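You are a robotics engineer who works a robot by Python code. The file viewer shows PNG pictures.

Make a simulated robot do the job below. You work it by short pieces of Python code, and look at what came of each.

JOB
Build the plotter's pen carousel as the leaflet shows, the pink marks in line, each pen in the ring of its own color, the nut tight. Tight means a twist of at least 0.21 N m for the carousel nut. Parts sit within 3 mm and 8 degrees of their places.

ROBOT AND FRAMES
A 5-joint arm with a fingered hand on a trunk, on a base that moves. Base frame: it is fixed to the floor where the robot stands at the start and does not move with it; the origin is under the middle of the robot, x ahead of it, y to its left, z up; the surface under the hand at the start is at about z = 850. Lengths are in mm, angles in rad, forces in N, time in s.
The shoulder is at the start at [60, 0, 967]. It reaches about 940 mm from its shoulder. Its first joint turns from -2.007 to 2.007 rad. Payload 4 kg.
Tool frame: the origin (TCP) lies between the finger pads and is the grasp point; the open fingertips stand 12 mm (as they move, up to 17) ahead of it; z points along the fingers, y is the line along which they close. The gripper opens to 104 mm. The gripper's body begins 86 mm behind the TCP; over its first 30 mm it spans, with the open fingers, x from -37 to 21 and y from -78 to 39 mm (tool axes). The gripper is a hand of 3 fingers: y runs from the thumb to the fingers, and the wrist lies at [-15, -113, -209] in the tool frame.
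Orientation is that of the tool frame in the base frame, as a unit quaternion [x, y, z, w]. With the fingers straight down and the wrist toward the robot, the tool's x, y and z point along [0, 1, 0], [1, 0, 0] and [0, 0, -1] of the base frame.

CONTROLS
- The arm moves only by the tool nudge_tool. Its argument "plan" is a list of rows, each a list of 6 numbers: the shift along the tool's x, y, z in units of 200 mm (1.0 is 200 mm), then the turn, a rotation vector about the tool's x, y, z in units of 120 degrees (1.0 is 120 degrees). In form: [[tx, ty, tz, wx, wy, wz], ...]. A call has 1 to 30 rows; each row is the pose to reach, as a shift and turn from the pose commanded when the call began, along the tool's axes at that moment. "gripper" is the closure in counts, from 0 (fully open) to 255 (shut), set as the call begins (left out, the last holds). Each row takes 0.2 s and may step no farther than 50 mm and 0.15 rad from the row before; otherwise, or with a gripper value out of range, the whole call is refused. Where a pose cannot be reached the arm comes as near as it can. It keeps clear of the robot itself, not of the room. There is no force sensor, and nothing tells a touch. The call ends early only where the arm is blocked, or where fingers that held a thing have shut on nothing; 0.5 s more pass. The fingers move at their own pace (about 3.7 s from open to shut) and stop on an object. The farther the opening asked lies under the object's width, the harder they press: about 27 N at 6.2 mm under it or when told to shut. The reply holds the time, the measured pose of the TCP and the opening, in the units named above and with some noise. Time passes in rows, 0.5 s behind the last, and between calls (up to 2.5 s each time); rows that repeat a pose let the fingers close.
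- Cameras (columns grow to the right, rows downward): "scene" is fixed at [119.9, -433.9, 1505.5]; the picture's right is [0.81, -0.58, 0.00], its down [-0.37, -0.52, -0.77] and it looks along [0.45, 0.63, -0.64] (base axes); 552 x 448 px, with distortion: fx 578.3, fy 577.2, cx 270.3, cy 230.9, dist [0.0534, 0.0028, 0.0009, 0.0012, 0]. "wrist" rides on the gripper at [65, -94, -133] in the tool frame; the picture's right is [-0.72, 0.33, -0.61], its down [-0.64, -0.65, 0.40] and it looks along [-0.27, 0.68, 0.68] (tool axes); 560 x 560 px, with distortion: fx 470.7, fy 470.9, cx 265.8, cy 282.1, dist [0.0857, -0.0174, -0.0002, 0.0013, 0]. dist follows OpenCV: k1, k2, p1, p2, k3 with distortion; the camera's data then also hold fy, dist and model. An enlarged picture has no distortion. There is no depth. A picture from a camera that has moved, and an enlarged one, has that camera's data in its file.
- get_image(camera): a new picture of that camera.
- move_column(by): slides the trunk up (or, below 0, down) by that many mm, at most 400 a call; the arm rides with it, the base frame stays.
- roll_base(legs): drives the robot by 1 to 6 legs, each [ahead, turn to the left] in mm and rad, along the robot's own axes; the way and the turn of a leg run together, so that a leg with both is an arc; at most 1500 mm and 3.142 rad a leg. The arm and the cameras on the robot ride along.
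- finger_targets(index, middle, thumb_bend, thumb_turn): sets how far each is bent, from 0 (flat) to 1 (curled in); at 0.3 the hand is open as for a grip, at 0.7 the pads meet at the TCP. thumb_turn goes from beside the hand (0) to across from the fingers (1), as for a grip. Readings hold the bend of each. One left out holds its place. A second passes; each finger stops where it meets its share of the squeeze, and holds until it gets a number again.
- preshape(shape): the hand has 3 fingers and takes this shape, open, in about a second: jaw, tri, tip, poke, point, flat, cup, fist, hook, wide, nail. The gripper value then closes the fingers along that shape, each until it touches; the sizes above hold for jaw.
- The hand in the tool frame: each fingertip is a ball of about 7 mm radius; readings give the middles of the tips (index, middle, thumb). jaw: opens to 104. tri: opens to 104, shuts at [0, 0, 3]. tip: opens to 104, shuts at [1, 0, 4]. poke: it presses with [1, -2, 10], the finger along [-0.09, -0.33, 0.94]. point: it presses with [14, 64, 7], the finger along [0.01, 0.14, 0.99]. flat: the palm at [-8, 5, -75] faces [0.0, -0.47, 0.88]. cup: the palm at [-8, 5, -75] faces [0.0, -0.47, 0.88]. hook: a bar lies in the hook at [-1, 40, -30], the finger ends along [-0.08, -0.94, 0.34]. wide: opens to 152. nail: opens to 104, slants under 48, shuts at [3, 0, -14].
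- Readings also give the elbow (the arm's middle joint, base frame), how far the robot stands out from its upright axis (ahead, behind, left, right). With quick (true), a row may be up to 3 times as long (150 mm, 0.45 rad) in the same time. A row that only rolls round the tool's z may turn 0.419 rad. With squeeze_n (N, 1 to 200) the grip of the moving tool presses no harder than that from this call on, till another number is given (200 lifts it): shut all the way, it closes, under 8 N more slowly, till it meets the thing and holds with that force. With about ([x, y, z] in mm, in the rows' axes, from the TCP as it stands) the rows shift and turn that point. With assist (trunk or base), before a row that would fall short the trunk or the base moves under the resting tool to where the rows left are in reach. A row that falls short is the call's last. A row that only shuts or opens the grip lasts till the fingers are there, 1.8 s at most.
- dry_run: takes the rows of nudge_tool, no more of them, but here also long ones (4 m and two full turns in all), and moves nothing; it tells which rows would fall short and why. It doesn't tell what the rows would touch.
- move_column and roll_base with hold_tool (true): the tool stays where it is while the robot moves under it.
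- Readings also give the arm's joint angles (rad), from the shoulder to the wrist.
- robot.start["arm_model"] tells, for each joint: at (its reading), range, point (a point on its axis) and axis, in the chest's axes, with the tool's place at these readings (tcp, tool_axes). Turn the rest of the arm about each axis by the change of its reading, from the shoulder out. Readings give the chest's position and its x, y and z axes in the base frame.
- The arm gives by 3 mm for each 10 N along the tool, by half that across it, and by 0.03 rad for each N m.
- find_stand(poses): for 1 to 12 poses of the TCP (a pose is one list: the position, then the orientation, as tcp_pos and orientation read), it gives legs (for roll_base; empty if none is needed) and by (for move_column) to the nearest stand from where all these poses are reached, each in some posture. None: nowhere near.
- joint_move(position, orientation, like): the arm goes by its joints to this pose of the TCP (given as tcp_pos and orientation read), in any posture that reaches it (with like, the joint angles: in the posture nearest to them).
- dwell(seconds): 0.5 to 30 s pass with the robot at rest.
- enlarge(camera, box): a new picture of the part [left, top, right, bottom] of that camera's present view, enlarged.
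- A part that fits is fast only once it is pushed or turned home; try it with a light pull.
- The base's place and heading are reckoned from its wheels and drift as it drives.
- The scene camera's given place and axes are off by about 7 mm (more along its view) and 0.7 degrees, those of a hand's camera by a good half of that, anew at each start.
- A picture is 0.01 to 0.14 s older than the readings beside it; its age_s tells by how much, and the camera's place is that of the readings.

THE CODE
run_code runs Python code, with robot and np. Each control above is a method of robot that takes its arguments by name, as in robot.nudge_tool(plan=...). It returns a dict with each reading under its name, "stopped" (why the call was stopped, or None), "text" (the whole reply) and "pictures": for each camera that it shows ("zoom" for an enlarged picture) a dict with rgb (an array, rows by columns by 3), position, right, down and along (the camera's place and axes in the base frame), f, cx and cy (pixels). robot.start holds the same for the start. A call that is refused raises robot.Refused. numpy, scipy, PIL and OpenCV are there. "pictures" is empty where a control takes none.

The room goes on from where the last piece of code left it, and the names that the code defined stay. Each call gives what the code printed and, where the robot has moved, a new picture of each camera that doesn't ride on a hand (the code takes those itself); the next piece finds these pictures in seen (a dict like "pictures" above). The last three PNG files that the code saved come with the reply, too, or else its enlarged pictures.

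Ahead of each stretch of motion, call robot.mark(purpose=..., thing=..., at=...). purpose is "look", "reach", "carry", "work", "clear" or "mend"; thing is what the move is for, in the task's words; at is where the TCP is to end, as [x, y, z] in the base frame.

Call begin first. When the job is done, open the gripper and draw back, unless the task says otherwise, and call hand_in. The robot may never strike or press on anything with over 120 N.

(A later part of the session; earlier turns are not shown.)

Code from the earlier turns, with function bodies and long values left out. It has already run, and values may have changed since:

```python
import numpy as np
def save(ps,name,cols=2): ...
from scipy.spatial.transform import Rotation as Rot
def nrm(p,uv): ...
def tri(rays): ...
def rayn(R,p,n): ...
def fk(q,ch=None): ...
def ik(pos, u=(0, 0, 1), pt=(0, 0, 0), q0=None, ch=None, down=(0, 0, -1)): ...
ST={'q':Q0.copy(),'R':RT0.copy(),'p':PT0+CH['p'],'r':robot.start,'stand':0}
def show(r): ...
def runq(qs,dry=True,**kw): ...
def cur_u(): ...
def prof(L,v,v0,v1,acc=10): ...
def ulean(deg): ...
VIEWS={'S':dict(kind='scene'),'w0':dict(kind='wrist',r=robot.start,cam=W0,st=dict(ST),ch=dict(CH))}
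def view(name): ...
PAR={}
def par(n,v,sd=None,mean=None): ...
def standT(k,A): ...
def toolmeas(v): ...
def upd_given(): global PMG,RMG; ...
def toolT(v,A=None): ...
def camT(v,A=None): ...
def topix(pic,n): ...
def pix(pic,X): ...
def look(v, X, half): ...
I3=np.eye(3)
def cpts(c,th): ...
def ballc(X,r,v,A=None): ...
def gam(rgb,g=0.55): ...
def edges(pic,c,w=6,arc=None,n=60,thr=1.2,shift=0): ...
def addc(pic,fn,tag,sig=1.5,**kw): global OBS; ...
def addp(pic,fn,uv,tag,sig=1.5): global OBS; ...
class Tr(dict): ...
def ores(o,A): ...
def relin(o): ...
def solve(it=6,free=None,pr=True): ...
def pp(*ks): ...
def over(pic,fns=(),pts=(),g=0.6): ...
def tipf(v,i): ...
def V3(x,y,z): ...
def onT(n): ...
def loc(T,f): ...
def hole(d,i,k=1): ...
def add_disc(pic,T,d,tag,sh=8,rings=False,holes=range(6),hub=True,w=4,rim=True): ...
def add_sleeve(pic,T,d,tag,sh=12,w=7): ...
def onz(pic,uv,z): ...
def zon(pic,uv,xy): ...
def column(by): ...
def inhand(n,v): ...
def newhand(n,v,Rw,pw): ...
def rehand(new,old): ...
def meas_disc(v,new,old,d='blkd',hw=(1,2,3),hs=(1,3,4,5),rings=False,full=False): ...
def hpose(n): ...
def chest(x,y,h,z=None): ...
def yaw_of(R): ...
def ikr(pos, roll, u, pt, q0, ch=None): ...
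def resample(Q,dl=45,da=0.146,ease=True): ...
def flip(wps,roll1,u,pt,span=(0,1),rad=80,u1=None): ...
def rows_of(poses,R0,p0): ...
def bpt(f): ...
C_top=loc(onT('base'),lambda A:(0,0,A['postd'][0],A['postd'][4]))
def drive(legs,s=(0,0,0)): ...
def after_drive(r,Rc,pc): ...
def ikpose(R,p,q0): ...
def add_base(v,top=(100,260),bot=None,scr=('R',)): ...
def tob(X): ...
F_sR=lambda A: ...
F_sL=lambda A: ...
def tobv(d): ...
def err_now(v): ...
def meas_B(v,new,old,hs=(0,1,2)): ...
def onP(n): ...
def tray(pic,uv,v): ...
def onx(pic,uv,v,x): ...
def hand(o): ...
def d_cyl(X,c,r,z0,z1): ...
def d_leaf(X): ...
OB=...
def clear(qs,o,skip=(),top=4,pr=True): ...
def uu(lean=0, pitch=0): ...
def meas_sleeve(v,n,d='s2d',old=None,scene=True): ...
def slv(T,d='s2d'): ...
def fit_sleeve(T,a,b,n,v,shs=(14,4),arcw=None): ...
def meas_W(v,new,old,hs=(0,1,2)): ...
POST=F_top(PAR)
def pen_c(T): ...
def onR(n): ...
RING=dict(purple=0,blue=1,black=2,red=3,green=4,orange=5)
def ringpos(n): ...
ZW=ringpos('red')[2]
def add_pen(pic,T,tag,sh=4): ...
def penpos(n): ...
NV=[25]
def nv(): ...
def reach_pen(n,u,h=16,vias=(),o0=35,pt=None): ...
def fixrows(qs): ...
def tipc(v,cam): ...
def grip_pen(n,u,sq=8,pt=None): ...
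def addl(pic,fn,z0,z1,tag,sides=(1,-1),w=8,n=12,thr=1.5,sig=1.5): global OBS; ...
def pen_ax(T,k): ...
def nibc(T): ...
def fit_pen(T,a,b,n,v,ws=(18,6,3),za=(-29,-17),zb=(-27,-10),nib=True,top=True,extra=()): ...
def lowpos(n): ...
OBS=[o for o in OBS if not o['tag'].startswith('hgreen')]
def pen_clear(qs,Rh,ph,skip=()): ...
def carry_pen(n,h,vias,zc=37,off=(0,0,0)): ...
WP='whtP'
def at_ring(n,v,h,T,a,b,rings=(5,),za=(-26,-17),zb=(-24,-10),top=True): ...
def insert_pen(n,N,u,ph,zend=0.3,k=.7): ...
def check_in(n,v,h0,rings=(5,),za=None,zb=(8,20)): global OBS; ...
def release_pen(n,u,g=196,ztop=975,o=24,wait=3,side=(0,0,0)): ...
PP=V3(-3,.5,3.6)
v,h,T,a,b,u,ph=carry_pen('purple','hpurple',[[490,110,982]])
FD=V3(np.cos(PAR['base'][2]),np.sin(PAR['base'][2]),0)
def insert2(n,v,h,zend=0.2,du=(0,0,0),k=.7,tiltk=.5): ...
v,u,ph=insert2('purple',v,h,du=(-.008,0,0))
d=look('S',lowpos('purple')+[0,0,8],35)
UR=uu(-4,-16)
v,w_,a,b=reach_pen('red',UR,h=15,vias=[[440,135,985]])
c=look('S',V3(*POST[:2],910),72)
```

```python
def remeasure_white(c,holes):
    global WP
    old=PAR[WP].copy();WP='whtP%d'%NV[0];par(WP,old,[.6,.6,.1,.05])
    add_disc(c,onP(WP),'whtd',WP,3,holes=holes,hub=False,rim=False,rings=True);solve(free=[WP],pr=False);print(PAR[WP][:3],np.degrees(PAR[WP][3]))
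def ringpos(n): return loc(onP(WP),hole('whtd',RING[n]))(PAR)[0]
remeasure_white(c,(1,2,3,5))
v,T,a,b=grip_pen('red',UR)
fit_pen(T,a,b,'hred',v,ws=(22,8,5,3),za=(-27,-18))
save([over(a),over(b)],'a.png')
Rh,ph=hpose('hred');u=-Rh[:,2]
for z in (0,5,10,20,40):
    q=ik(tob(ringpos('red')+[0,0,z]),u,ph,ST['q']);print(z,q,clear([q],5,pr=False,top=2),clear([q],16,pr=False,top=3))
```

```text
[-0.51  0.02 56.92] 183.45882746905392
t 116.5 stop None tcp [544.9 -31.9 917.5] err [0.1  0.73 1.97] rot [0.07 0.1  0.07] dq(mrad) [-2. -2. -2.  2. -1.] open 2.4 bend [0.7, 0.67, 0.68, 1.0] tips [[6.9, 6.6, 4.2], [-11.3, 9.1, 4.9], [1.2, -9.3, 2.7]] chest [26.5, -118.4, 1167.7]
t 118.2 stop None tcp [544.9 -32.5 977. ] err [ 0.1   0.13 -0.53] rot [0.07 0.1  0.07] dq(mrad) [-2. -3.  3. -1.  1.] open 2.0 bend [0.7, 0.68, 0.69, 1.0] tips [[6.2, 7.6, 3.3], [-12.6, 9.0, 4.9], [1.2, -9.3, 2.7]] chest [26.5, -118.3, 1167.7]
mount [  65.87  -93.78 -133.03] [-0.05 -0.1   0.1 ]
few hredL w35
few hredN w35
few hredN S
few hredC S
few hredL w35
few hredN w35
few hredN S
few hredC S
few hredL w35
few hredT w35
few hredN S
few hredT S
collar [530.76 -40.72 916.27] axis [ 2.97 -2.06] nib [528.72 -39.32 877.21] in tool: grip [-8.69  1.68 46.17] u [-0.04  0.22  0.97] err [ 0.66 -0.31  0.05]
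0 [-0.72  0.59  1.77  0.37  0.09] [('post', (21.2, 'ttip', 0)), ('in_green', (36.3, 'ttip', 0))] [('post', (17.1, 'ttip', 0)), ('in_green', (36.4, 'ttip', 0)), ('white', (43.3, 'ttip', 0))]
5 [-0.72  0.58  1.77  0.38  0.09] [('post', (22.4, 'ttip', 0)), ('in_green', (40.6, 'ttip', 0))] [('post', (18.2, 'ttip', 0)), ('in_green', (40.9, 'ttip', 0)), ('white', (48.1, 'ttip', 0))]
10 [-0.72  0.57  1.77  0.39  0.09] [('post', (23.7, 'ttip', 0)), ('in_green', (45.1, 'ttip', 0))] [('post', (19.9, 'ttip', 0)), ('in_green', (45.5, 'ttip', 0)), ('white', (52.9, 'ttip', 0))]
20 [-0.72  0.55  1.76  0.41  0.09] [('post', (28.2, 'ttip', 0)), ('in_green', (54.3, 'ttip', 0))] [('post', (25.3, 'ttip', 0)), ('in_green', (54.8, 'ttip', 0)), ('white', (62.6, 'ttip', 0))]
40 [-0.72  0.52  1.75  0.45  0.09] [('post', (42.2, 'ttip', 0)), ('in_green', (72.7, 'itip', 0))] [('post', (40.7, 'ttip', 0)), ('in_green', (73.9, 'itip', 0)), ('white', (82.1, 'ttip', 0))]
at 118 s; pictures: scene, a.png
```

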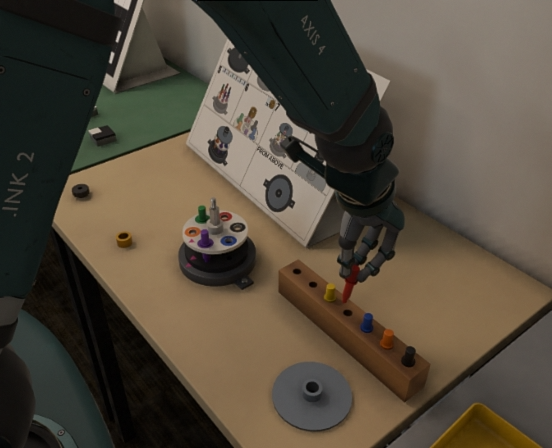

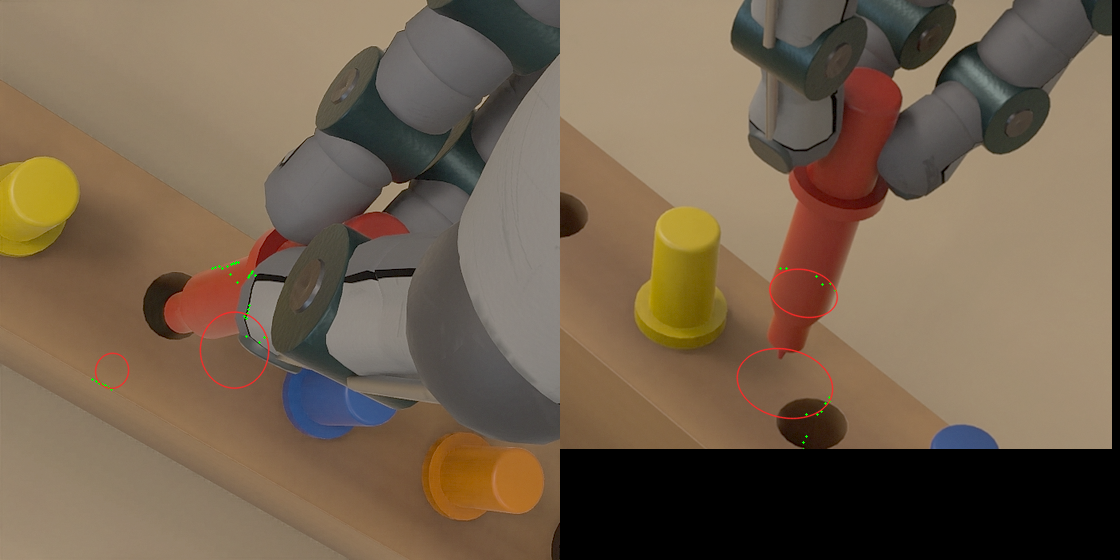

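```python
def init_pen(n,v,a,b,nibs,tops):
    global OBS
    OBS=[o for o in OBS if not o['tag'].startswith(n)];a.pop('marks',0);b.pop('marks',0);PAR['d_'+v]*=0
    N=tri([rayn(*camT(p['v']),nrm(p,uv)[0]) for p,uv in zip((a,b),nibs)]);Tp=tri([rayn(*camT(p['v']),nrm(p,uv)[0]) for p,uv in zip((a,b),tops)]);print(N,Tp)
    ax=Tp[0]-N[0];L=np.linalg.norm(ax);ax/=L;newhand(n,v,Rot.align_vectors([ax],[[0,0,1]])[0].as_matrix(),N[0]+ax*L*39.1/62.5)
init_pen('hred',v,a,b,[(178,313),(226,342)],[(375,248),(310,92)])
fit_pen(T,a,b,'hred',v,ws=(8,5,3),za=(-27,-20))
save([over(a),over(b)],'a.png')
Rh,ph=hpose('hred');u=-Rh[:,2]
for z in (0,5,10,15,20,25,30,40):
    q=ik(tob(ringpos('red')+[0,0,z]),u,ph,ST['q']);print(z,q,clear([q],2,pr=False,top=2),clear([q],16,pr=False,top=2))
hs=look('S',toolT(v)[1]+[0,0,25],60);S_,N_=hand(2);R,p=toolT(v)
save([over(hs,[ballc(p+R@s[:3],s[3],'S') for s,n_ in zip(S_,N_) if n_[0]=='t'][::2]),over(dict(VIEWS[v]['cam'],v=v),[ballc(p+R@s[:3],s[3],v) for s,n_ in zip(S_,N_) if n_[0]=='t'][:16:2])],'b.png')
```

```text
(array([536.19, -34.64, 918.54]), [np.float64(0.0828175966192293), np.float64(0.08281759661918958)]) (array([544.94, -39.48, 980.15]), [np.float64(0.06627188634117771), np.float64(0.06627188634136143)])
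collar [540.76 -38.23 958.61] axis [ 7.24 -4.89] nib [535.81 -34.89 919.93] in tool: grip [-4.1   1.46  2.42] u [0.01 0.15 0.99] err [-0.08  0.18 -0.09]
0 [-0.73  0.63  1.88  0.14 -0.02] [('post', (0.0, 'tprox', 0)), ('white', (4.0, 'ttip', 0))] [('post', (-4.9, 'tprox', 0)), ('white', (-1.0, 'ttip', 0))]
5 [-0.73  0.62  1.88  0.15 -0.02] [('post', (1.1, 'tprox', 0)), ('white', (6.1, 'ttip', 0))] [('post', (-4.2, 'tIP', 0)), ('white', (2.8, 'ttip', 0))]
10 [-0.73  0.61  1.88  0.16 -0.02] [('post', (2.1, 'tprox', 0)), ('white', (9.5, 'ttip', 0))] [('post', (-2.1, 'tprox', 0)), ('white', (7.4, 'ttip', 0))]
15 [-0.73  0.6   1.88  0.17 -0.02] [('post', (3.3, 'tprox', 0)), ('white', (13.5, 'ttip', 0))] [('post', (-1.4, 'tprox', 0)), ('white', (12.1, 'ttip', 0))]
20 [-0.73  0.58  1.88  0.18 -0.02] [('post', (4.7, 'tprox', 0)), ('white', (17.8, 'ttip', 0))] [('post', (-0.8, 'tprox', 0)), ('white', (17.0, 'ttip', 0))]
25 [-0.73  0.57  1.88  0.19 -0.02] [('post', (5.9, 'tprox', 0)), ('in_green', (21.3, 'itip', 0))] [('post', (-0.1, 'tIP', 0)), ('white', (21.9, 'ttip', 0))]
30 [-0.73  0.56  1.88  0.21 -0.02] [('post', (6.9, 'tIP', 0)), ('in_green', (24.3, 'itip', 0))] [('post', (1.8, 'tIP', 0)), ('in_green', (26.0, 'ttip', 0))]
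40 [-0.73  0.54  1.87  0.23 -0.02] [('post', (10.7, 'ttip', 0)), ('in_green', (31.6, 'itip', 0))] [('post', (4.9, 'ttip', 0)), ('in_green', (33.9, 'ttip', 0))]
at 118 s; pictures: a.png, b.png
```

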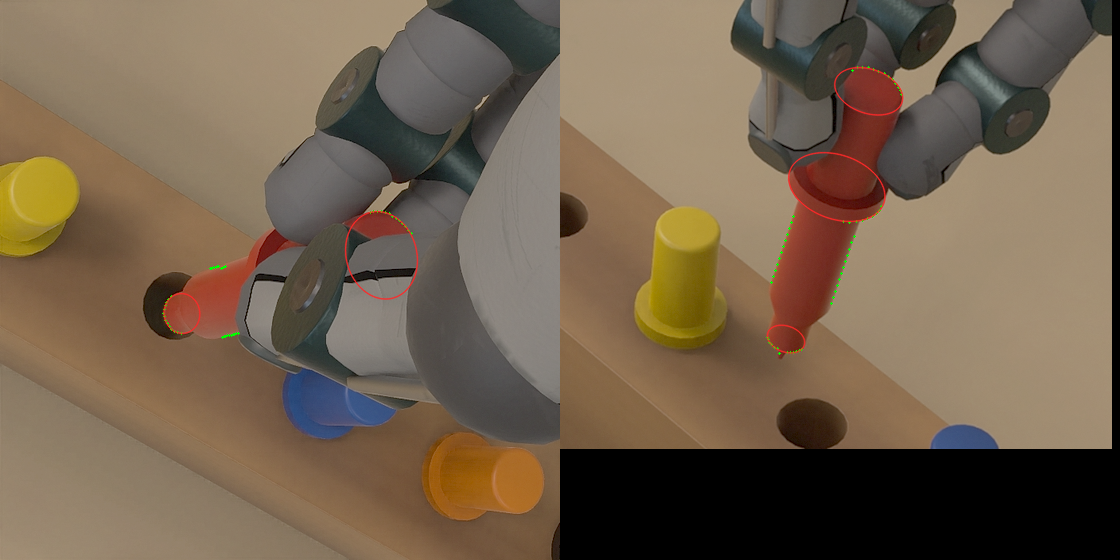

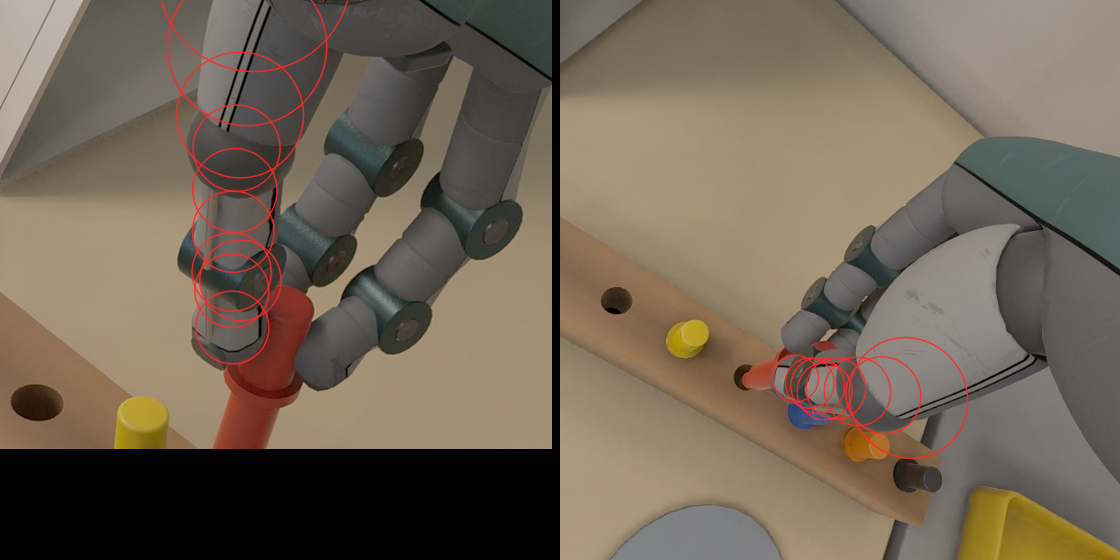

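```python
v,h,T,a,b,u,ph=carry_pen('red','hred',[[535,60,985],[522,190,990]],zc=41,off=(1,.8,0))
add_disc(a,onP(WP),'whtd',WP,8,holes=(5,),hub=False,rim=False,rings=True)
save([over(a,pen_c(T)+[nibc(T)]),over(b,pen_c(T)+[nibc(T)])],'a.png')
```

```text
[('post', (11.4, 'ttip', 14)), ('in_green', (33.4, 'itip', 14)), ('white', (37.9, 'ttip', 14)), ('pen_yellow', (49.6, 'itip', 0))]
15 [(3.2, 'pen_yellow', 1), (10.8, 'pen_yellow', 0), (19.9, 'rack', 0)]
Traceback (most recent call last):
  File "code62", line 2, in <module>
    v,h,T,a,b,u,ph=carry_pen('red','hred',[[535,60,985],[522,190,990]],zc=41,off=(1,.8,0))
                   ~~~~~~~~~^^^^^^^^^^^^^^^^^^^^^^^^^^^^^^^^^^^^^^^^^^^^^^^^^^^^^^^^^^^^^^
  File "code52", line 16, in carry_pen
    qs=fixrows(qs);L=clear(qs,4,skip=['table']);M=pen_clear(qs,Rh,ph,skip=['white']);print(len(qs),M);assert L[0][1][0]>1 and M[0][0]>4
                                                                                                             ^^^^^^^^^^^^^^^^^^^^^^^^^^
AssertionError
at 118 s; pictures: none, as the robot has not moved
```

```python
v,h,T,a,b,u,ph=carry_pen('red','hred',[[540,-15,985],[522,190,990]],zc=40,off=(1,.8,0))
save([over(a,pen_c(T)+[nibc(T)]+[loc(onP(WP),hole('whtd',i,6)) for i in (3,4,5)]),over(b,pen_c(T)+[nibc(T)])],'a.png')
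```

```text
[('post', (11.2, 'ttip', 14)), ('in_green', (32.6, 'itip', 14)), ('white', (36.9, 'ttip', 14)), ('in_purple', (56.6, 'ttip', 14))]
15 [(16.7, 'pen_yellow', 0), (17.9, 'pen_yellow', 1), (20.0, 'post', 12)]
t 121.5 stop None tcp [507.7 234.5 972.9] err [-0.28 -0.42 -0.24] rot [-0.03  0.08  0.23] dq(mrad) [-2. -1. -1.  4. -2.] open 2.6 bend [0.71, 0.68, 0.69, 1.0] tips [[5.3, 5.7, 3.2], [-12.6, 9.0, 4.9], [0.4, -9.1, 2.9]] chest [26.4, -118.2, 1167.7]
mount [  64.6   -93.54 -132.  ] [ 0.09 -0.06  0.23]
at 122 s; pictures: scene, a.png
```

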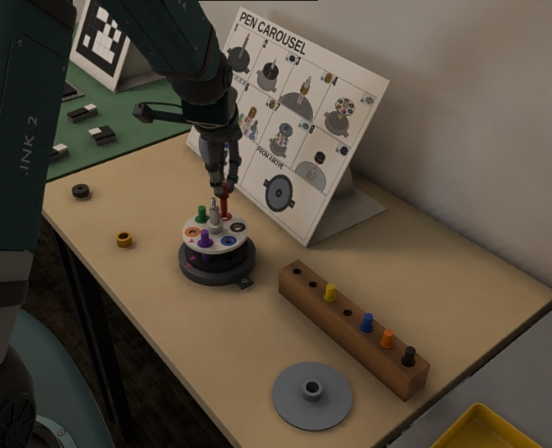

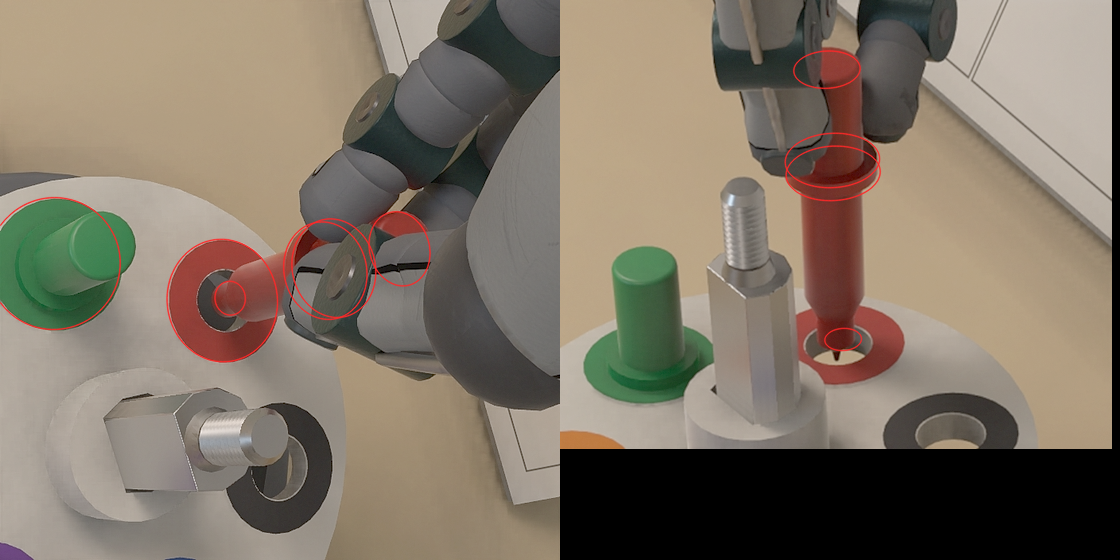

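```python
addc(a,C_top,'ctop',w=4,shift=6)
N=at_ring('red',v,h,T,a,b,rings=(3,4),za=(-27,-21),zb=(-24,-8))
Rh,ph=hpose(h);u=-Rh[:,2];rad=V3(np.cos(.68),np.sin(.68),0)
for tl in (0,1.5):
  for z in (0,3,6,10):
    q=ik(tob(ringpos('red')+[0,0,z]+rad*.6),u,ph,ST['q'],down=V3(0,0,-1)-rad*np.radians(tl));print(tl,z,clear([q],2,pr=False,top=2))
print(lowpos('red')-ringpos('red'))
save([over(a),over(b)],'a.png')
```

```text
collar [509.17 228.83 955.07] axis [1.5  0.15] nib [508.15 228.73 915.94] in tool: grip [-4.37  1.44  1.69] u [0.03 0.13 0.99] err [-0.4  -0.31 -0.24]
nib-ring [-0.35 -0.    1.37] nib-low [-0.86  0.41 37.8 ]
0 0 [('post', (-0.9, 'tprox', 0)), ('white', (4.1, 'ttip', 0))]
0 3 [('post', (-0.4, 'tprox', 0)), ('white', (5.0, 'ttip', 0))]
0 6 [('post', (0.5, 'tprox', 0)), ('white', (6.4, 'ttip', 0))]
0 10 [('post', (1.4, 'tprox', 0)), ('white', (9.0, 'ttip', 0))]
IK short [510.67 232.22 914.57] [ 0.   0.  -0.   0.   0.   0.1] [-0.73  0.63  1.87  0.15 -0.05]
1.5 0 [('post', (0.9, 'tprox', 0)), ('white', (4.6, 'ttip', 0))]
IK short [510.67 232.22 917.57] [ 0.   0.  -0.   0.   0.   0.1] [-0.73  0.63  1.87  0.16 -0.05]
1.5 3 [('post', (1.2, 'tprox', 0)), ('white', (5.5, 'ttip', 0))]
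IK short [510.67 232.22 920.57] [0.  0.  0.  0.  0.  0.1] [-0.73  0.62  1.87  0.16 -0.05]
1.5 6 [('post', (2.2, 'tprox', 0)), ('white', (6.9, 'ttip', 0))]
IK short [510.67 232.22 924.57] [0.  0.  0.  0.  0.  0.1] [-0.73  0.61  1.87  0.17 -0.05]
1.5 10 [('post', (2.9, 'tprox', 0)), ('white', (9.5, 'ttip', 0))]
[  0.51  -0.41 -36.43]
at 122 s; pictures: a.png
```

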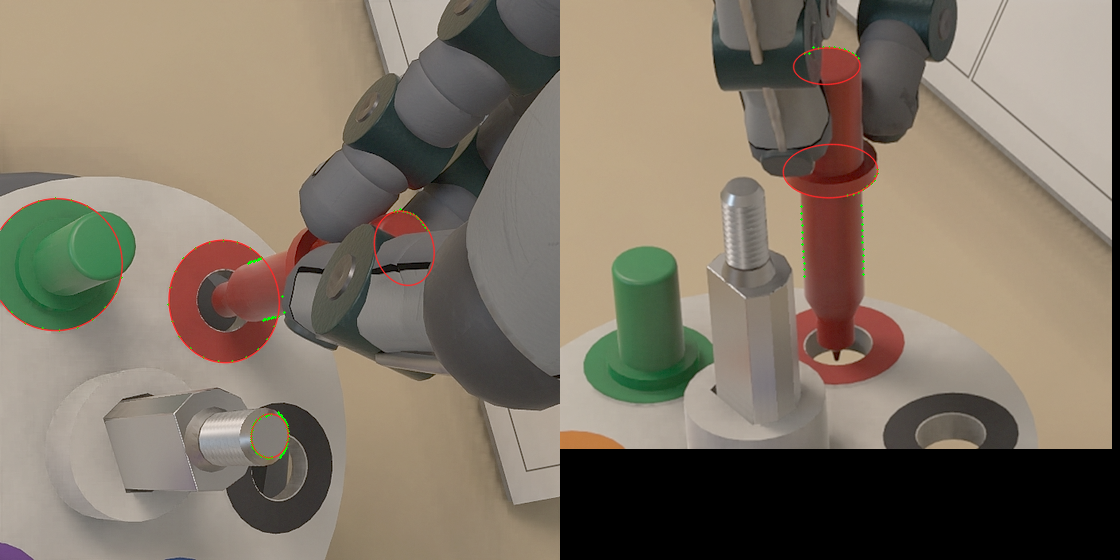

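```python
top=ringpos('red')+rad*.7+[.2,-.25,0];dn=lowpos('red')-rad*.1-top;dn/=np.linalg.norm(dn)
G=tob(top)-.7*err_now(v);z0=(ST['p']+ST['R']@ph-G)[2];q=ST['q'];qs=[]
for z in z0-prof(z0-1.0,4.5,2,1.5,acc=1): q=ik(G+[0,0,z],u,ph,q,down=tobv(dn));qs.append(q)
clear(qs,2,skip=['table']);runq(qs);v,w_=nv()
a=look(v,ringpos('red')+[-12,-8,25],55);b=look('S',ringpos('red')+[-8,-5,20],45);T=inhand(h,v)
add_disc(a,onP(WP),'whtd',WP,8,holes=(4,),hub=False,rim=False,rings=True);solve(it=3,free=['d_'+v],pr=False);print(T(PAR)[1]-ringpos('red'),err_now(v))
save([over(a,pen_c(T)[:1]),over(b,pen_c(lambda A:(I3,ringpos('red'))))],'a.png')
```

```text
[('post', (0.9, 'tprox', 10)), ('white', (5.1, 'ttip', 10)), ('in_green', (15.0, 'tIP', 10)), ('in_purple', (42.3, 'tIP', 10))]
t 124.0 stop None tcp [507.5 234.9 933.3] err [-0.01 -0.12 -0.17] rot [ 0.03  0.08 -0.05] dq(mrad) [-0. -1.  0.  1.  0.] open 2.3 bend [0.7, 0.68, 0.69, 1.0] tips [[5.3, 5.7, 3.2], [-12.6, 9.0, 4.9], [0.4, -9.1, 2.9]] chest [26.5, -118.1, 1167.7]
mount [  65.21  -93.61 -132.07] [-0.01 -0.   -0.05]
[0.71 0.11 1.05] [-0.31 -0.3  -0.11]
at 124 s; pictures: scene, a.png
```

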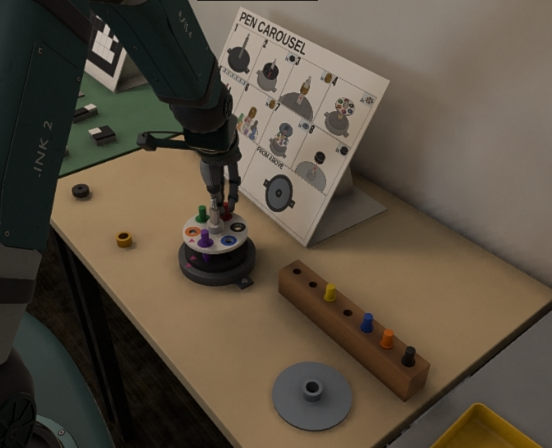

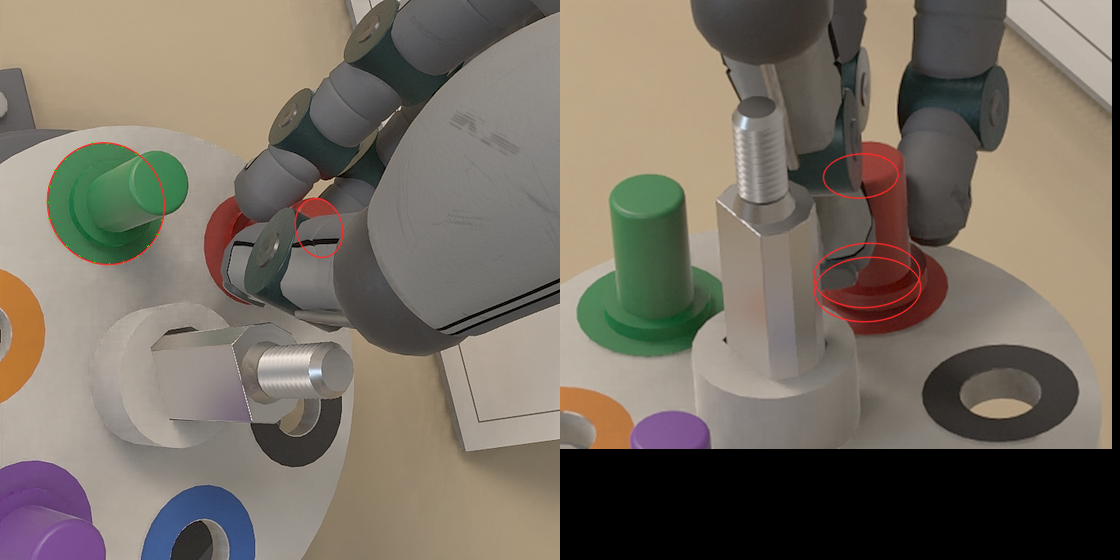

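```python
c=ST['p']+ST['R']@PP;u0=cur_u();u1=u0+[0,.07,0]
qs=[ST['q']]
for f in (.35,.75,1): qs.append(ik(c+rad*2.0*f,u0*(1-f)+u1*f,PP,qs[-1]))
for z in (6,18,36,56): qs.append(ik(c+rad*(2.2+z*.04)+[0,0,z],u1,PP,qs[-1]))
clear(qs,[2,6,12,15,15,15,15,15],skip=['table'])
robot.mark(purpose='clear',thing='red pen',at=[float(t) for t in fk(qs[-1])[1].round()])
runq(qs,gripper=217)
OB['in_red']=(lambda c:lambda X:np.minimum(d_cyl(X,c,6,850,ZW+23.3),d_cyl(X,c,9,850,ZW+3)))(ringpos('red'))
v,w_=nv();Ts=lambda A:(I3,ringpos('red'))
a=look(v,ringpos('red')+[0,0,10],45);b=look('S',ringpos('red')+[0,0,10],40)
save([over(a,pen_c(Ts)),over(b,pen_c(Ts))],'a.png')
```

```text
[('post', (0.6, 'tprox', 3)), ('white', (2.8, 'ttip', 3)), ('in_green', (15.0, 'tIP', 0)), ('in_purple', (40.7, 'tIP', 3))]
t 126.7 stop None tcp [511.7 237.5 988. ] err [ 0.58 -0.45 -1.46] rot [ 0.04  0.02 -0.16] dq(mrad) [ 0.  1. -0. -1. -2.] open 15.0 bend [0.65, 0.64, 0.65, 1.0] tips [[5.8, 14.8, 3.1], [-11.2, 15.4, 3.9], [0.5, -16.0, 3.3]] chest [26.5, -118.2, 1167.7]
mount [  63.31  -93.8  -133.01] [ 0.06 -0.08 -0.01]
at 127 s; pictures: scene, a.png
```

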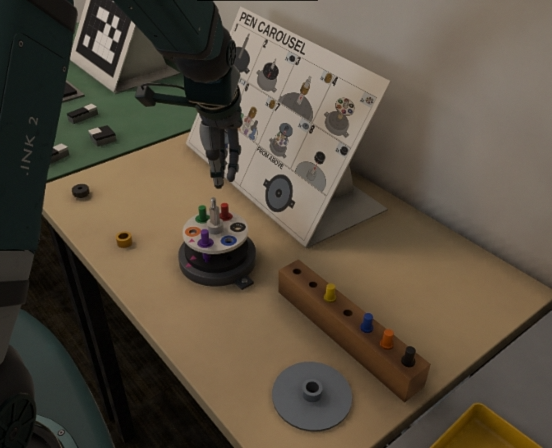

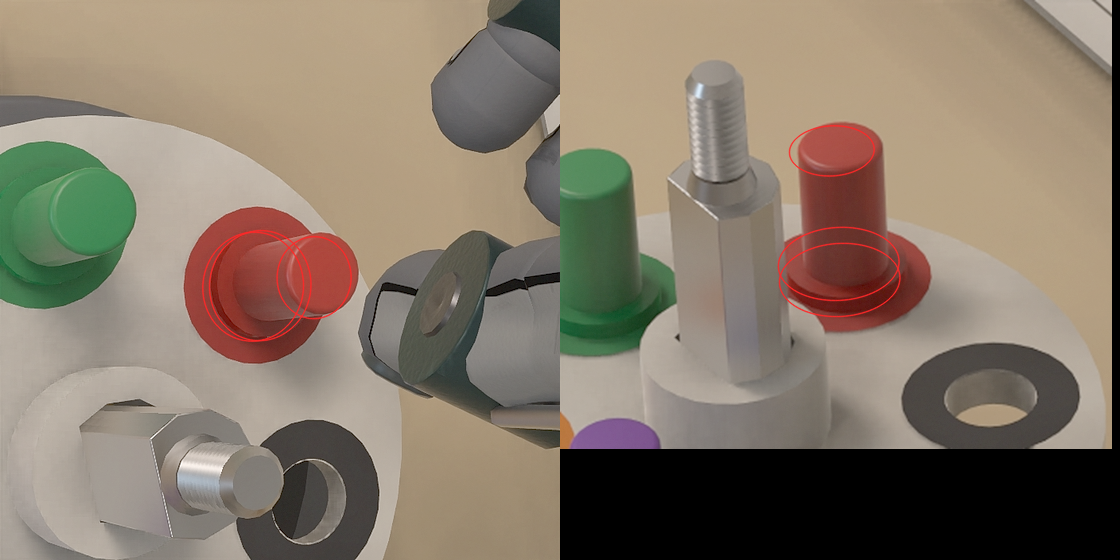

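```python
PPg=V3(-3.7,1,2.3)
for n in ('orange','blue'):
  for pt_ in (0,6):
    o=[]
    for ln in ((0,10,15,20,25) if n=='orange' else (0,-5,-10,-15)):
        q=ik(tob(ringpos(n)+[0,0,17]),uu(ln,pt_),PPg,ST['q']);L=clear([q],15,pr=False)[0];L2=clear([q],4,pr=False)[0];o.append('%d: %4.1f %s %s/%4.1f'%(ln,L[1][0],L[0],L[1][1],L2[1][0]))
    print(n,pt_,' | '.join(o))
for ln in (15,20,25):
    q=ik(tob(penpos('orange')+[0,0,16]),uu(ln,0),PP,ST['q']);clear([q],24)
OB['in_blue']=(lambda c:lambda X:np.minimum(d_cyl(X,c,6,850,ZW+23.3),d_cyl(X,c,9,850,ZW+3)))(ringpos('blue'))
q=ik(tob(ringpos('black')+[0,0,17]),uu(),PPg,ST['q']);clear([q],16);del OB['in_blue']
```

```text
orange 0 0: -6.4 in_green mDIP/-0.2 | 10: -5.1 in_green mDIP/-1.2 | 15: -2.6 in_green mDIP/-0.0 | 20:  0.8 in_green mDIP/ 2.1 | 25:  4.3 in_green mDIP/ 4.4
orange 6 0: -3.5 in_green mDIP/ 1.0 | 10: -2.2 in_green mDIP/ 0.5 | 15: -0.7 in_green mDIP/ 1.4 | 20:  1.7 in_green mDIP/ 3.0 | 25:  4.5 in_green mDIP/ 5.0
blue 0 0:  1.7 post iDIP/ 2.8 | -5:  3.1 white itip/ 4.6 | -10:  4.7 white itip/ 5.1 | -15:  6.5 white itip/ 6.0
blue 6 0:  1.6 post iDIP/ 2.8 | -5:  3.3 white itip/ 4.7 | -10:  4.8 white itip/ 5.2 | -15:  6.5 white itip/ 6.0
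[('pen_orange', (6.2, 'ttip', 0)), ('rack', (6.2, 'itip', 0)), ('pen_blue', (10.9, 'iDIP', 0)), ('pen_black', (24.1, 'ttip', 0))]
[('rack', (5.5, 'itip', 0)), ('pen_orange', (6.2, 'ttip', 0)), ('pen_blue', (7.1, 'iDIP', 0)), ('pen_black', (22.2, 'ttip', 0))]
[('pen_blue', (3.7, 'iDIP', 0)), ('rack', (4.8, 'itip', 0)), ('pen_orange', (6.2, 'ttip', 0)), ('pen_black', (20.4, 'ttip', 0))]
[('in_blue', (1.2, 'ttip', 0)), ('in_red', (5.0, 'iDIP', 0)), ('white', (6.9, 'ttip', 0)), ('post', (9.5, 'tIP', 0))]
at 127 s; pictures: none, as the robot has not moved
```

```python
UBl=uu(-10,0)
v,w_,a,b=reach_pen('blue',UBl,h=16,vias=[[525,140,988]])
c=look('S',V3(*POST[:2],910),72);remeasure_white(c,(1,2,5))
R,p=toolT(v);d=R.T@(penpos('blue')+[0,0,16]-p)-PP;assert abs(d[0])<1.5 and abs(d[1])<2.5
im0=[over(a,pen_c(onR('blue'))),over(c)]
v,T,a,b=grip_pen('blue',UBl)
fit_pen(T,a,b,'hblue',v,ws=(18,8,5,3),za=(-27,-21))
save(im0+[over(a),over(b)],'a.png')
```

```text
[('pen_blue', (6.1, 'ttip', 13)), ('post', (13.2, 'ttip', 0)), ('pen_orange', (15.9, 'mtip', 14)), ('in_red', (37.8, 'itip', 0))]
t 130.0 stop None tcp [546.1 -68.5 917.6] err [0.14 0.5  0.8 ] rot [ 0.02  0.11 -0.06] dq(mrad) [-1. -0.  0.  1.  1.] open 22.3 bend [0.61, 0.61, 0.62, 1.0] tips [[5.8, 19.4, 4.2], [-10.6, 19.5, 3.5], [0.1, -20.2, 3.4]] chest [26.5, -118.3, 1167.7]
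mount [  64.52  -92.65 -131.11] [-0.   -0.01  0.01]
pen in tool [-3.38  0.05  3.88] err [0.51 0.25 0.34]
[ 0.03  0.23 56.94] 183.09672172004574
t 131.8 stop None tcp [546.8 -69.4 917. ] err [ 0.84 -0.4   0.2 ] rot [ 0.02  0.11 -0.06] dq(mrad) [-1. -2.  0.  3. -1.] open 0.0 bend [0.69, 0.67, 0.7, 1.0] tips [[7.7, 7.9, 4.0], [-11.6, 8.7, 5.0], [0.7, -9.2, 4.0]] chest [26.3, -118.3, 1167.7]
t 133.5 stop None tcp [546.1 -69.2 977.8] err [ 0.14 -0.2  -1.  ] rot [ 0.02  0.11 -0.06] dq(mrad) [ 1. -3.  1.  2. -1.] open 0.0 bend [0.69, 0.67, 0.7, 1.0] tips [[5.7, 8.0, 4.4], [-11.6, 8.7, 5.0], [0.8, -7.1, 3.4]] chest [26.5, -118.3, 1167.7]
mount [  64.9   -92.46 -133.07] [0.03 0.03 0.02]
few hblueT w40
collar [543.58 -74.37 958.46] axis [ 5.   -6.66] nib [540.17 -69.82 919.73] in tool: grip [-3.65  2.61  2.86] u [-0.07 -0.1   0.99] err [-0.37 -0.52 -1.06]
at 133 s; pictures: scene, a.png
```

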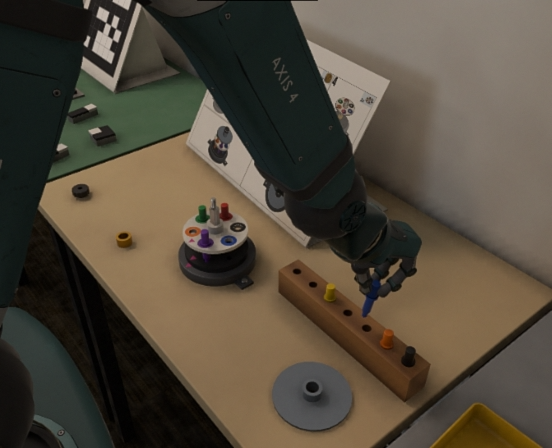

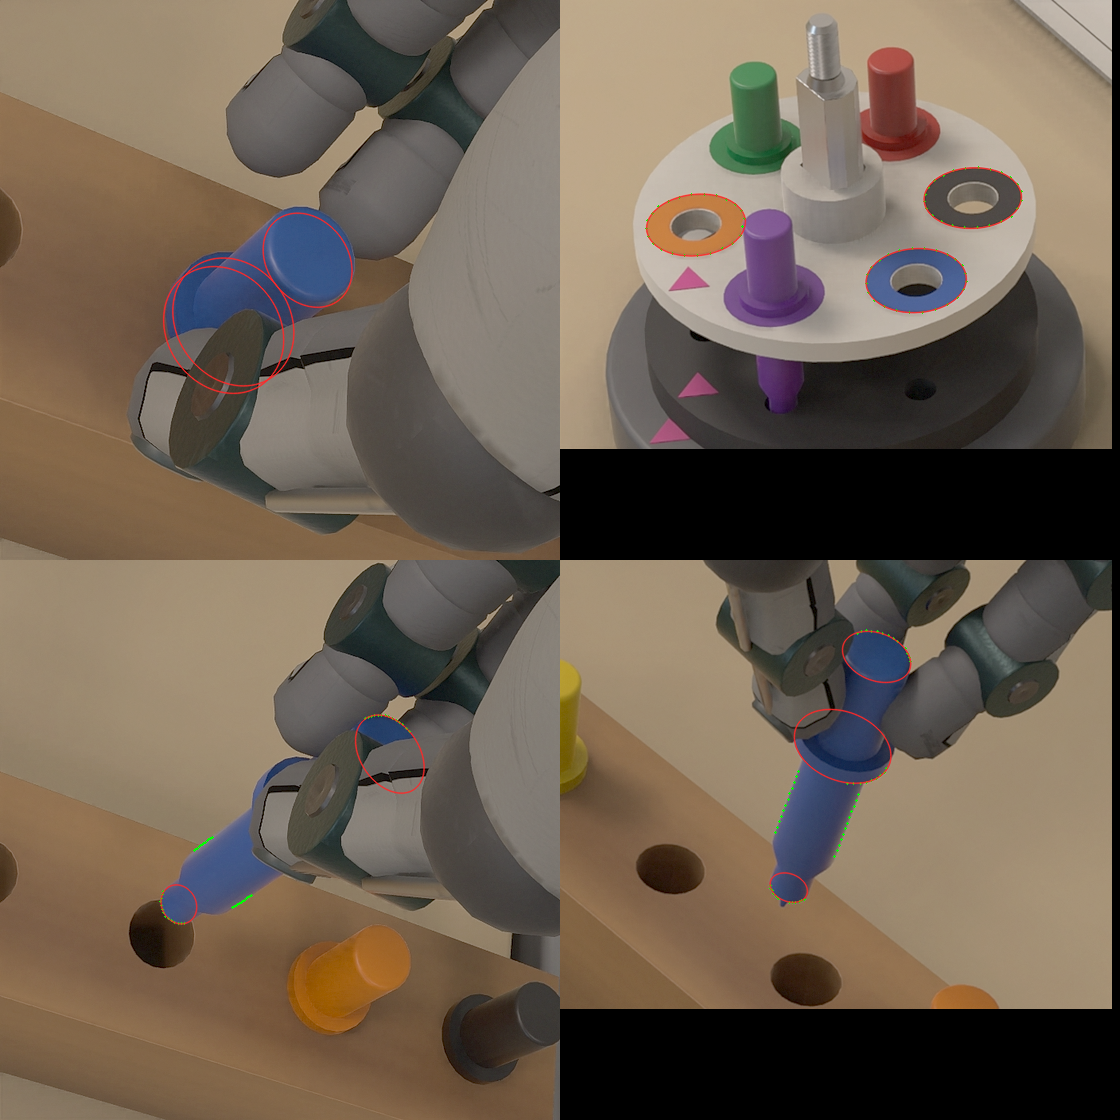

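```python
v,h,T,a,b,u,ph=carry_pen('blue','hblue',[[530,-35,982]],zc=39)
N=at_ring('blue',v,h,T,a,b,rings=(5,),za=(-26,-19),zb=(-24,-8))
save([over(a),over(b)],'a.png')
```

```text
[('post', (11.0, 'iDIP', 14)), ('in_purple', (28.8, 'ttip', 14)), ('white', (35.9, 'itip', 14)), ('in_red', (50.0, 'itip', 14))]
15 [(18.8, 'post', 12), (18.8, 'post', 13), (18.8, 'post', 14)]
t 136.6 stop None tcp [477.  178.2 972.2] err [-1.19  0.61 -0.2 ] rot [0.22 0.01 0.03] dq(mrad) [-2. -3.  1. -4.  5.] open 0.0 bend [0.7, 0.67, 0.7, 1.0] tips [[5.7, 8.0, 4.4], [-11.3, 8.8, 4.5], [-0.3, -7.9, 3.6]] chest [26.4, -118.2, 1167.7]
mount [  64.68  -92.69 -132.87] [-0.02  0.05  0.14]
collar [480.07 174.3  954.08] axis [-0.56 -2.47] nib [480.45 175.98 914.98] in tool: grip [-3.6   2.63  2.71] u [-0.04 -0.08  1.  ] err [-0.63  0.49  0.35]
nib-ring [-0.51  2.8   0.39] nib-low [ 0.31  3.02 36.84]
at 137 s; pictures: scene, a.png
```

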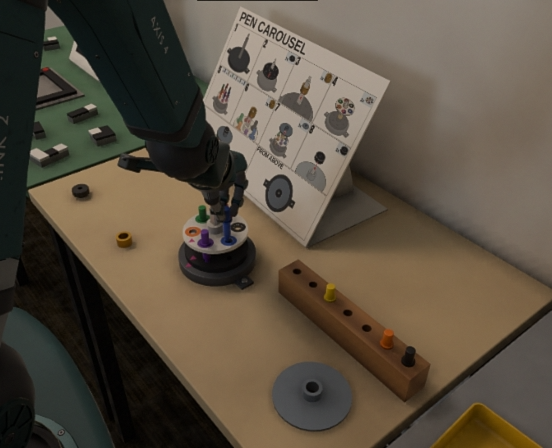

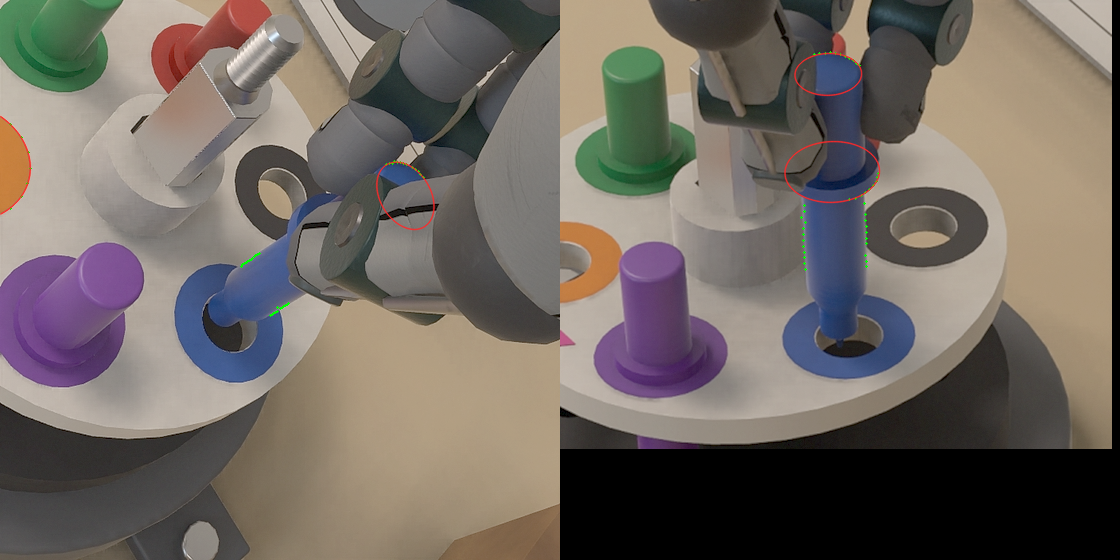

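```python
addc(a,C_top,'ctop',w=4,shift=5);add_disc(a,onP(WP),'whtd',WP,4,holes=(0,1),hub=False,rim=False,rings=True)
N=at_ring('blue',v,h,T,a,b,rings=(5,),za=(-26,-19),zb=(-24,-8))
v,u,ph=insert2('blue',v,h,du=(.007,.003,0))
a,b=check_in('blue',v,h,rings=(0,))
d=look('S',lowpos('blue')+[0,0,25],55)
save([over(a,pen_c(inhand(h,v))[:1]),over(d,pen_c(lambda A:(I3,ringpos('blue'))))],'a.png')
```

```text
collar [480.04 174.22 954.16] axis [-0.46 -2.42] nib [480.35 175.87 915.05] in tool: grip [-3.69  2.77  2.88] u [-0.04 -0.08  1.  ] err [-0.8   0.41  0.59]
nib-ring [-0.61  2.68  0.47] nib-low [ 0.22  2.91 36.92]
[('post', (4.6, 'iDIP', 9)), ('white', (5.2, 'itip', 9)), ('in_purple', (12.4, 'tIP', 9)), ('in_red', (33.1, 'iDIP', 9))]
t 139.0 stop None tcp [478.6 178.6 933. ] err [-0.25  1.29 -0.22] rot [ 0.16 -0.13  0.09] dq(mrad) [-3. -0.  0. -4.  4.] open 0.0 bend [0.7, 0.67, 0.7, 1.0] tips [[5.7, 8.0, 4.4], [-11.3, 8.8, 4.5], [-0.3, -7.9, 3.6]] chest [26.3, -118.3, 1167.7]
mount [  63.91  -92.6  -133.04] [0.07 0.07 0.19]
collar-ring if unslipped [ 0.14  0.63 -0.19] [-0.14  1.08  0.02]
at 139 s; pictures: scene, a.png
```

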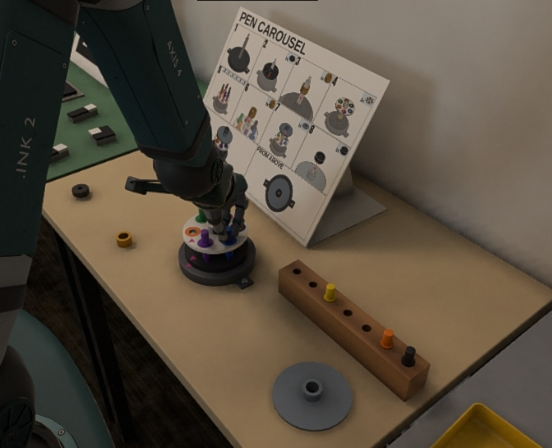

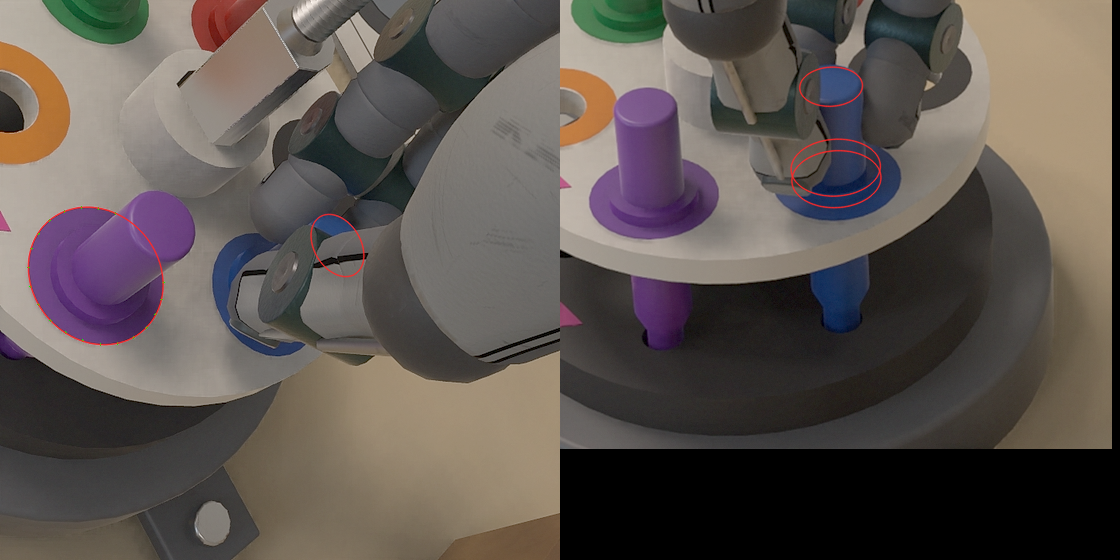

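```python
release_pen('blue',u,g=212,ztop=962,o=17,side=(3,-5,0))
PP=V3(-3,0,3.6);UK=uu(1,1)
v,w_,a,b=reach_pen('black',UK,h=16,vias=[[490,120,972]])
c=look('S',V3(*POST[:2],910),72);remeasure_white(c,(0,2,5))
R,p=toolT(v);d=R.T@(penpos('black')+[0,0,16]-p)-PP;assert abs(d[0])<1.5 and abs(d[1])<2.5
im0=[over(a,pen_c(onR('black'))),over(c)]
v,T,a,b=grip_pen('black',UK)
fit_pen(T,a,b,'hblack',v,ws=(18,8,5,3),za=(-27,-19))
save(im0+[over(a),over(b)],'a.png')
```

```text
[('white', (2.8, 'itip', 0)), ('post', (3.8, 'iDIP', 3)), ('in_purple', (13.0, 'ttip', 0)), ('in_red', (25.5, 'iDIP', 2))]
t 141.2 stop None tcp [482.7 173.1 964.9] err [ 0.88  0.79 -0.76] rot [ 0.06 -0.29  0.19] dq(mrad) [-2.  3. -2. -7. -3.] open 18.7 bend [0.63, 0.63, 0.63, 1.0] tips [[6.3, 16.0, 4.5], [-11.1, 16.1, 4.4], [-0.4, -17.4, 2.7]] chest [26.2, -118.4, 1167.7]
[('pen_black', (5.7, 'ttip', 14)), ('pen_orange', (21.9, 'itip', 14)), ('in_blue', (23.1, 'itip', 0)), ('post', (28.0, 'iDIP', 0))]
t 144.7 stop None tcp [ 548.7 -140.8  914.6] err [-1.19 -0.45 -1.68] rot [-0.04 -0.24 -0.01] dq(mrad) [ 0. -2.  4. -4.  0.] open 23.5 bend [0.61, 0.61, 0.61, 1.0] tips [[5.7, 19.1, 3.7], [-11.1, 19.0, 3.5], [0.1, -20.1, 3.7]] chest [26.4, -118.4, 1167.7]
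mount [  65.41  -92.2  -134.12] [0.12 0.06 0.02]
pen in tool [-2.9   0.51  3.03] err [-0.51 -0.08 -0.58]
[ 0.05  0.22 56.95] 183.0762456685307
t 146.4 stop None tcp [ 548.8 -140.7  914.7] err [-1.09 -0.35 -1.58] rot [-0.04 -0.24 -0.01] dq(mrad) [ 0. -2.  4. -4.  0.] open 3.7 bend [0.68, 0.69, 0.68, 1.0] tips [[6.5, 9.7, 4.4], [-10.4, 9.1, 3.4], [0.0, -9.9, 2.7]] chest [26.4, -118.3, 1167.7]
t 148.1 stop None tcp [ 549.2 -140.3  979.7] err [-0.69  0.05  1.42] rot [-0.04 -0.24 -0.02] dq(mrad) [-2. -7.  4.  0.  0.] open 4.0 bend [0.69, 0.69, 0.68, 1.0] tips [[6.5, 9.7, 4.4], [-10.4, 9.1, 3.4], [0.0, -9.9, 2.7]] chest [26.5, -118.4, 1167.7]
mount [  65.4   -93.04 -132.24] [0.14 0.17 0.05]
collar [ 548.07 -147.72  958.92] axis [0.21 1.29] nib [ 547.93 -148.6   919.79] in tool: grip [-3.37  2.11  3.97] u [-0.01 -0.02  1.  ] err [-0.9  -0.23  0.5 ]
at 148 s; pictures: scene, a.png
```

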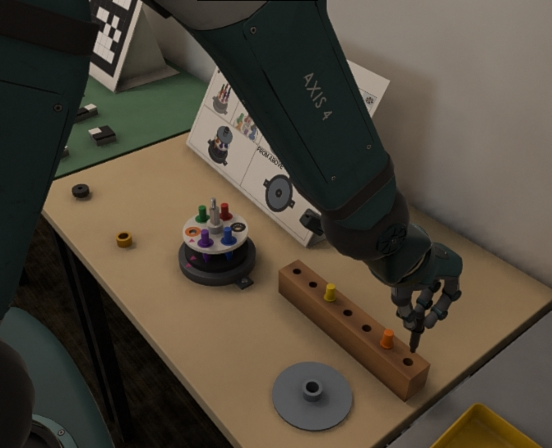

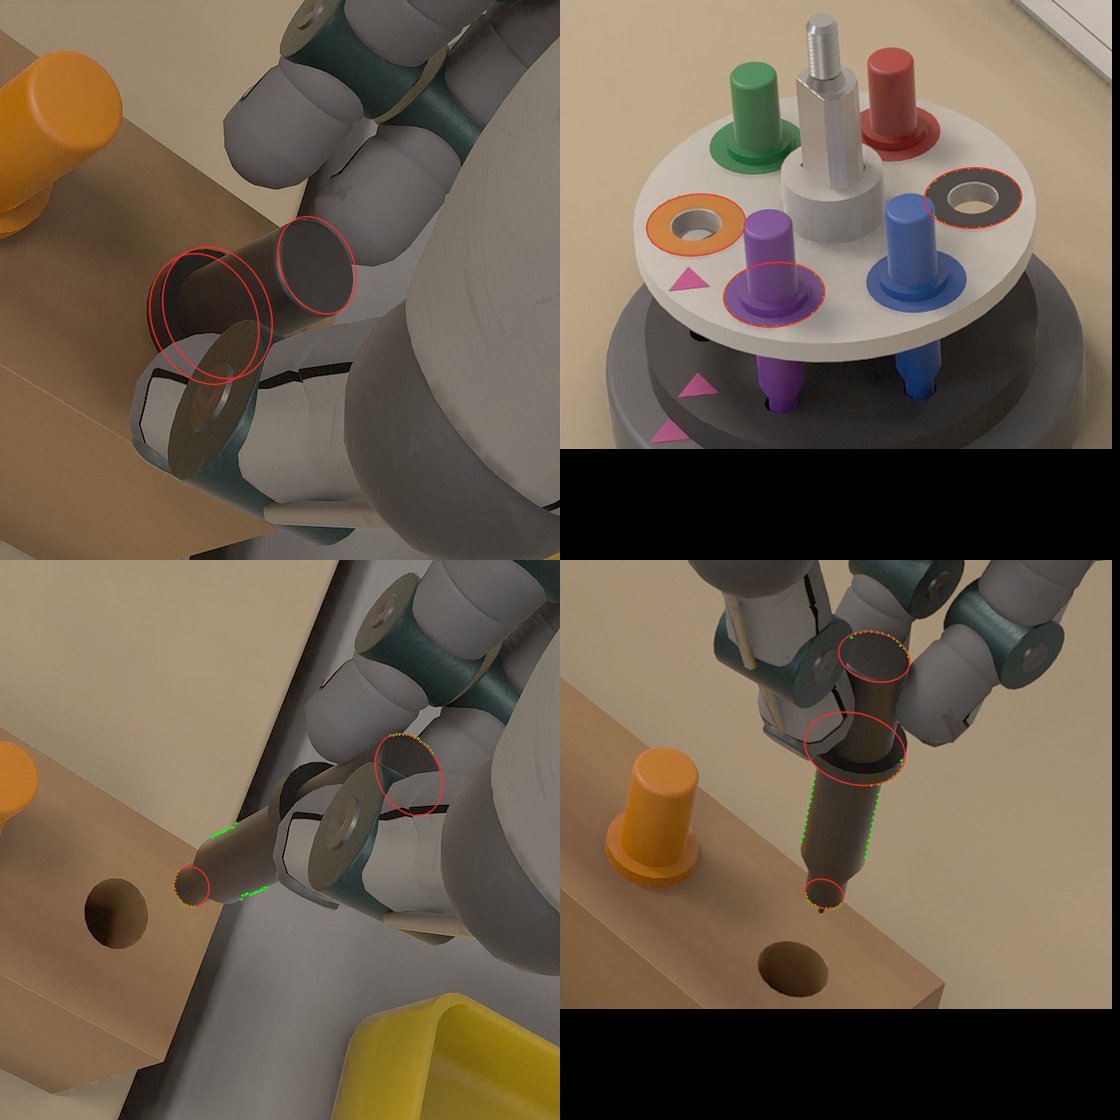

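```python
v,h,T,a,b,u,ph=carry_pen('black','hblack',[[548,-128,988]],zc=38)
addc(a,C_top,'ctop',w=4,shift=8)
N=at_ring('black',v,h,T,a,b,rings=(2,3),za=(-25,-19),zb=(-24,-8))
save([over(a),over(b)],'a.png')
```

```text
[('post', (15.7, 'tIP', 17)), ('in_blue', (27.9, 'ttip', 17)), ('in_red', (29.6, 'itip', 17)), ('white', (35.7, 'ttip', 17))]
18 [(18.8, 'post', 15), (18.8, 'post', 16), (18.8, 'post', 17)]
t 152.1 stop None tcp [508.6 196.9 972.4] err [-0.34 -0.26 -0.11] rot [ 0.02 -0.14 -0.03] dq(mrad) [-1.  1.  4. -6.  1.] open 4.5 bend [0.7, 0.68, 0.68, 1.0] tips [[5.5, 8.4, 4.6], [-10.4, 9.1, 3.4], [0.0, -9.9, 2.7]] chest [26.5, -118.2, 1167.7]
mount [  64.17  -92.83 -130.5 ] [ 0.    0.17 -0.03]
collar [509.31 192.25 952.53] axis [ 1.99 -0.22] nib [507.94 192.4  913.41] in tool: grip [-3.26  1.52  2.74] u [ 0.02 -0.05  1.  ] err [-0.41 -0.1  -1.28]
nib-ring [-3.17 -0.4  -1.18] nib-low [-2.61  0.09 35.27]
at 152 s; pictures: scene, a.png
```

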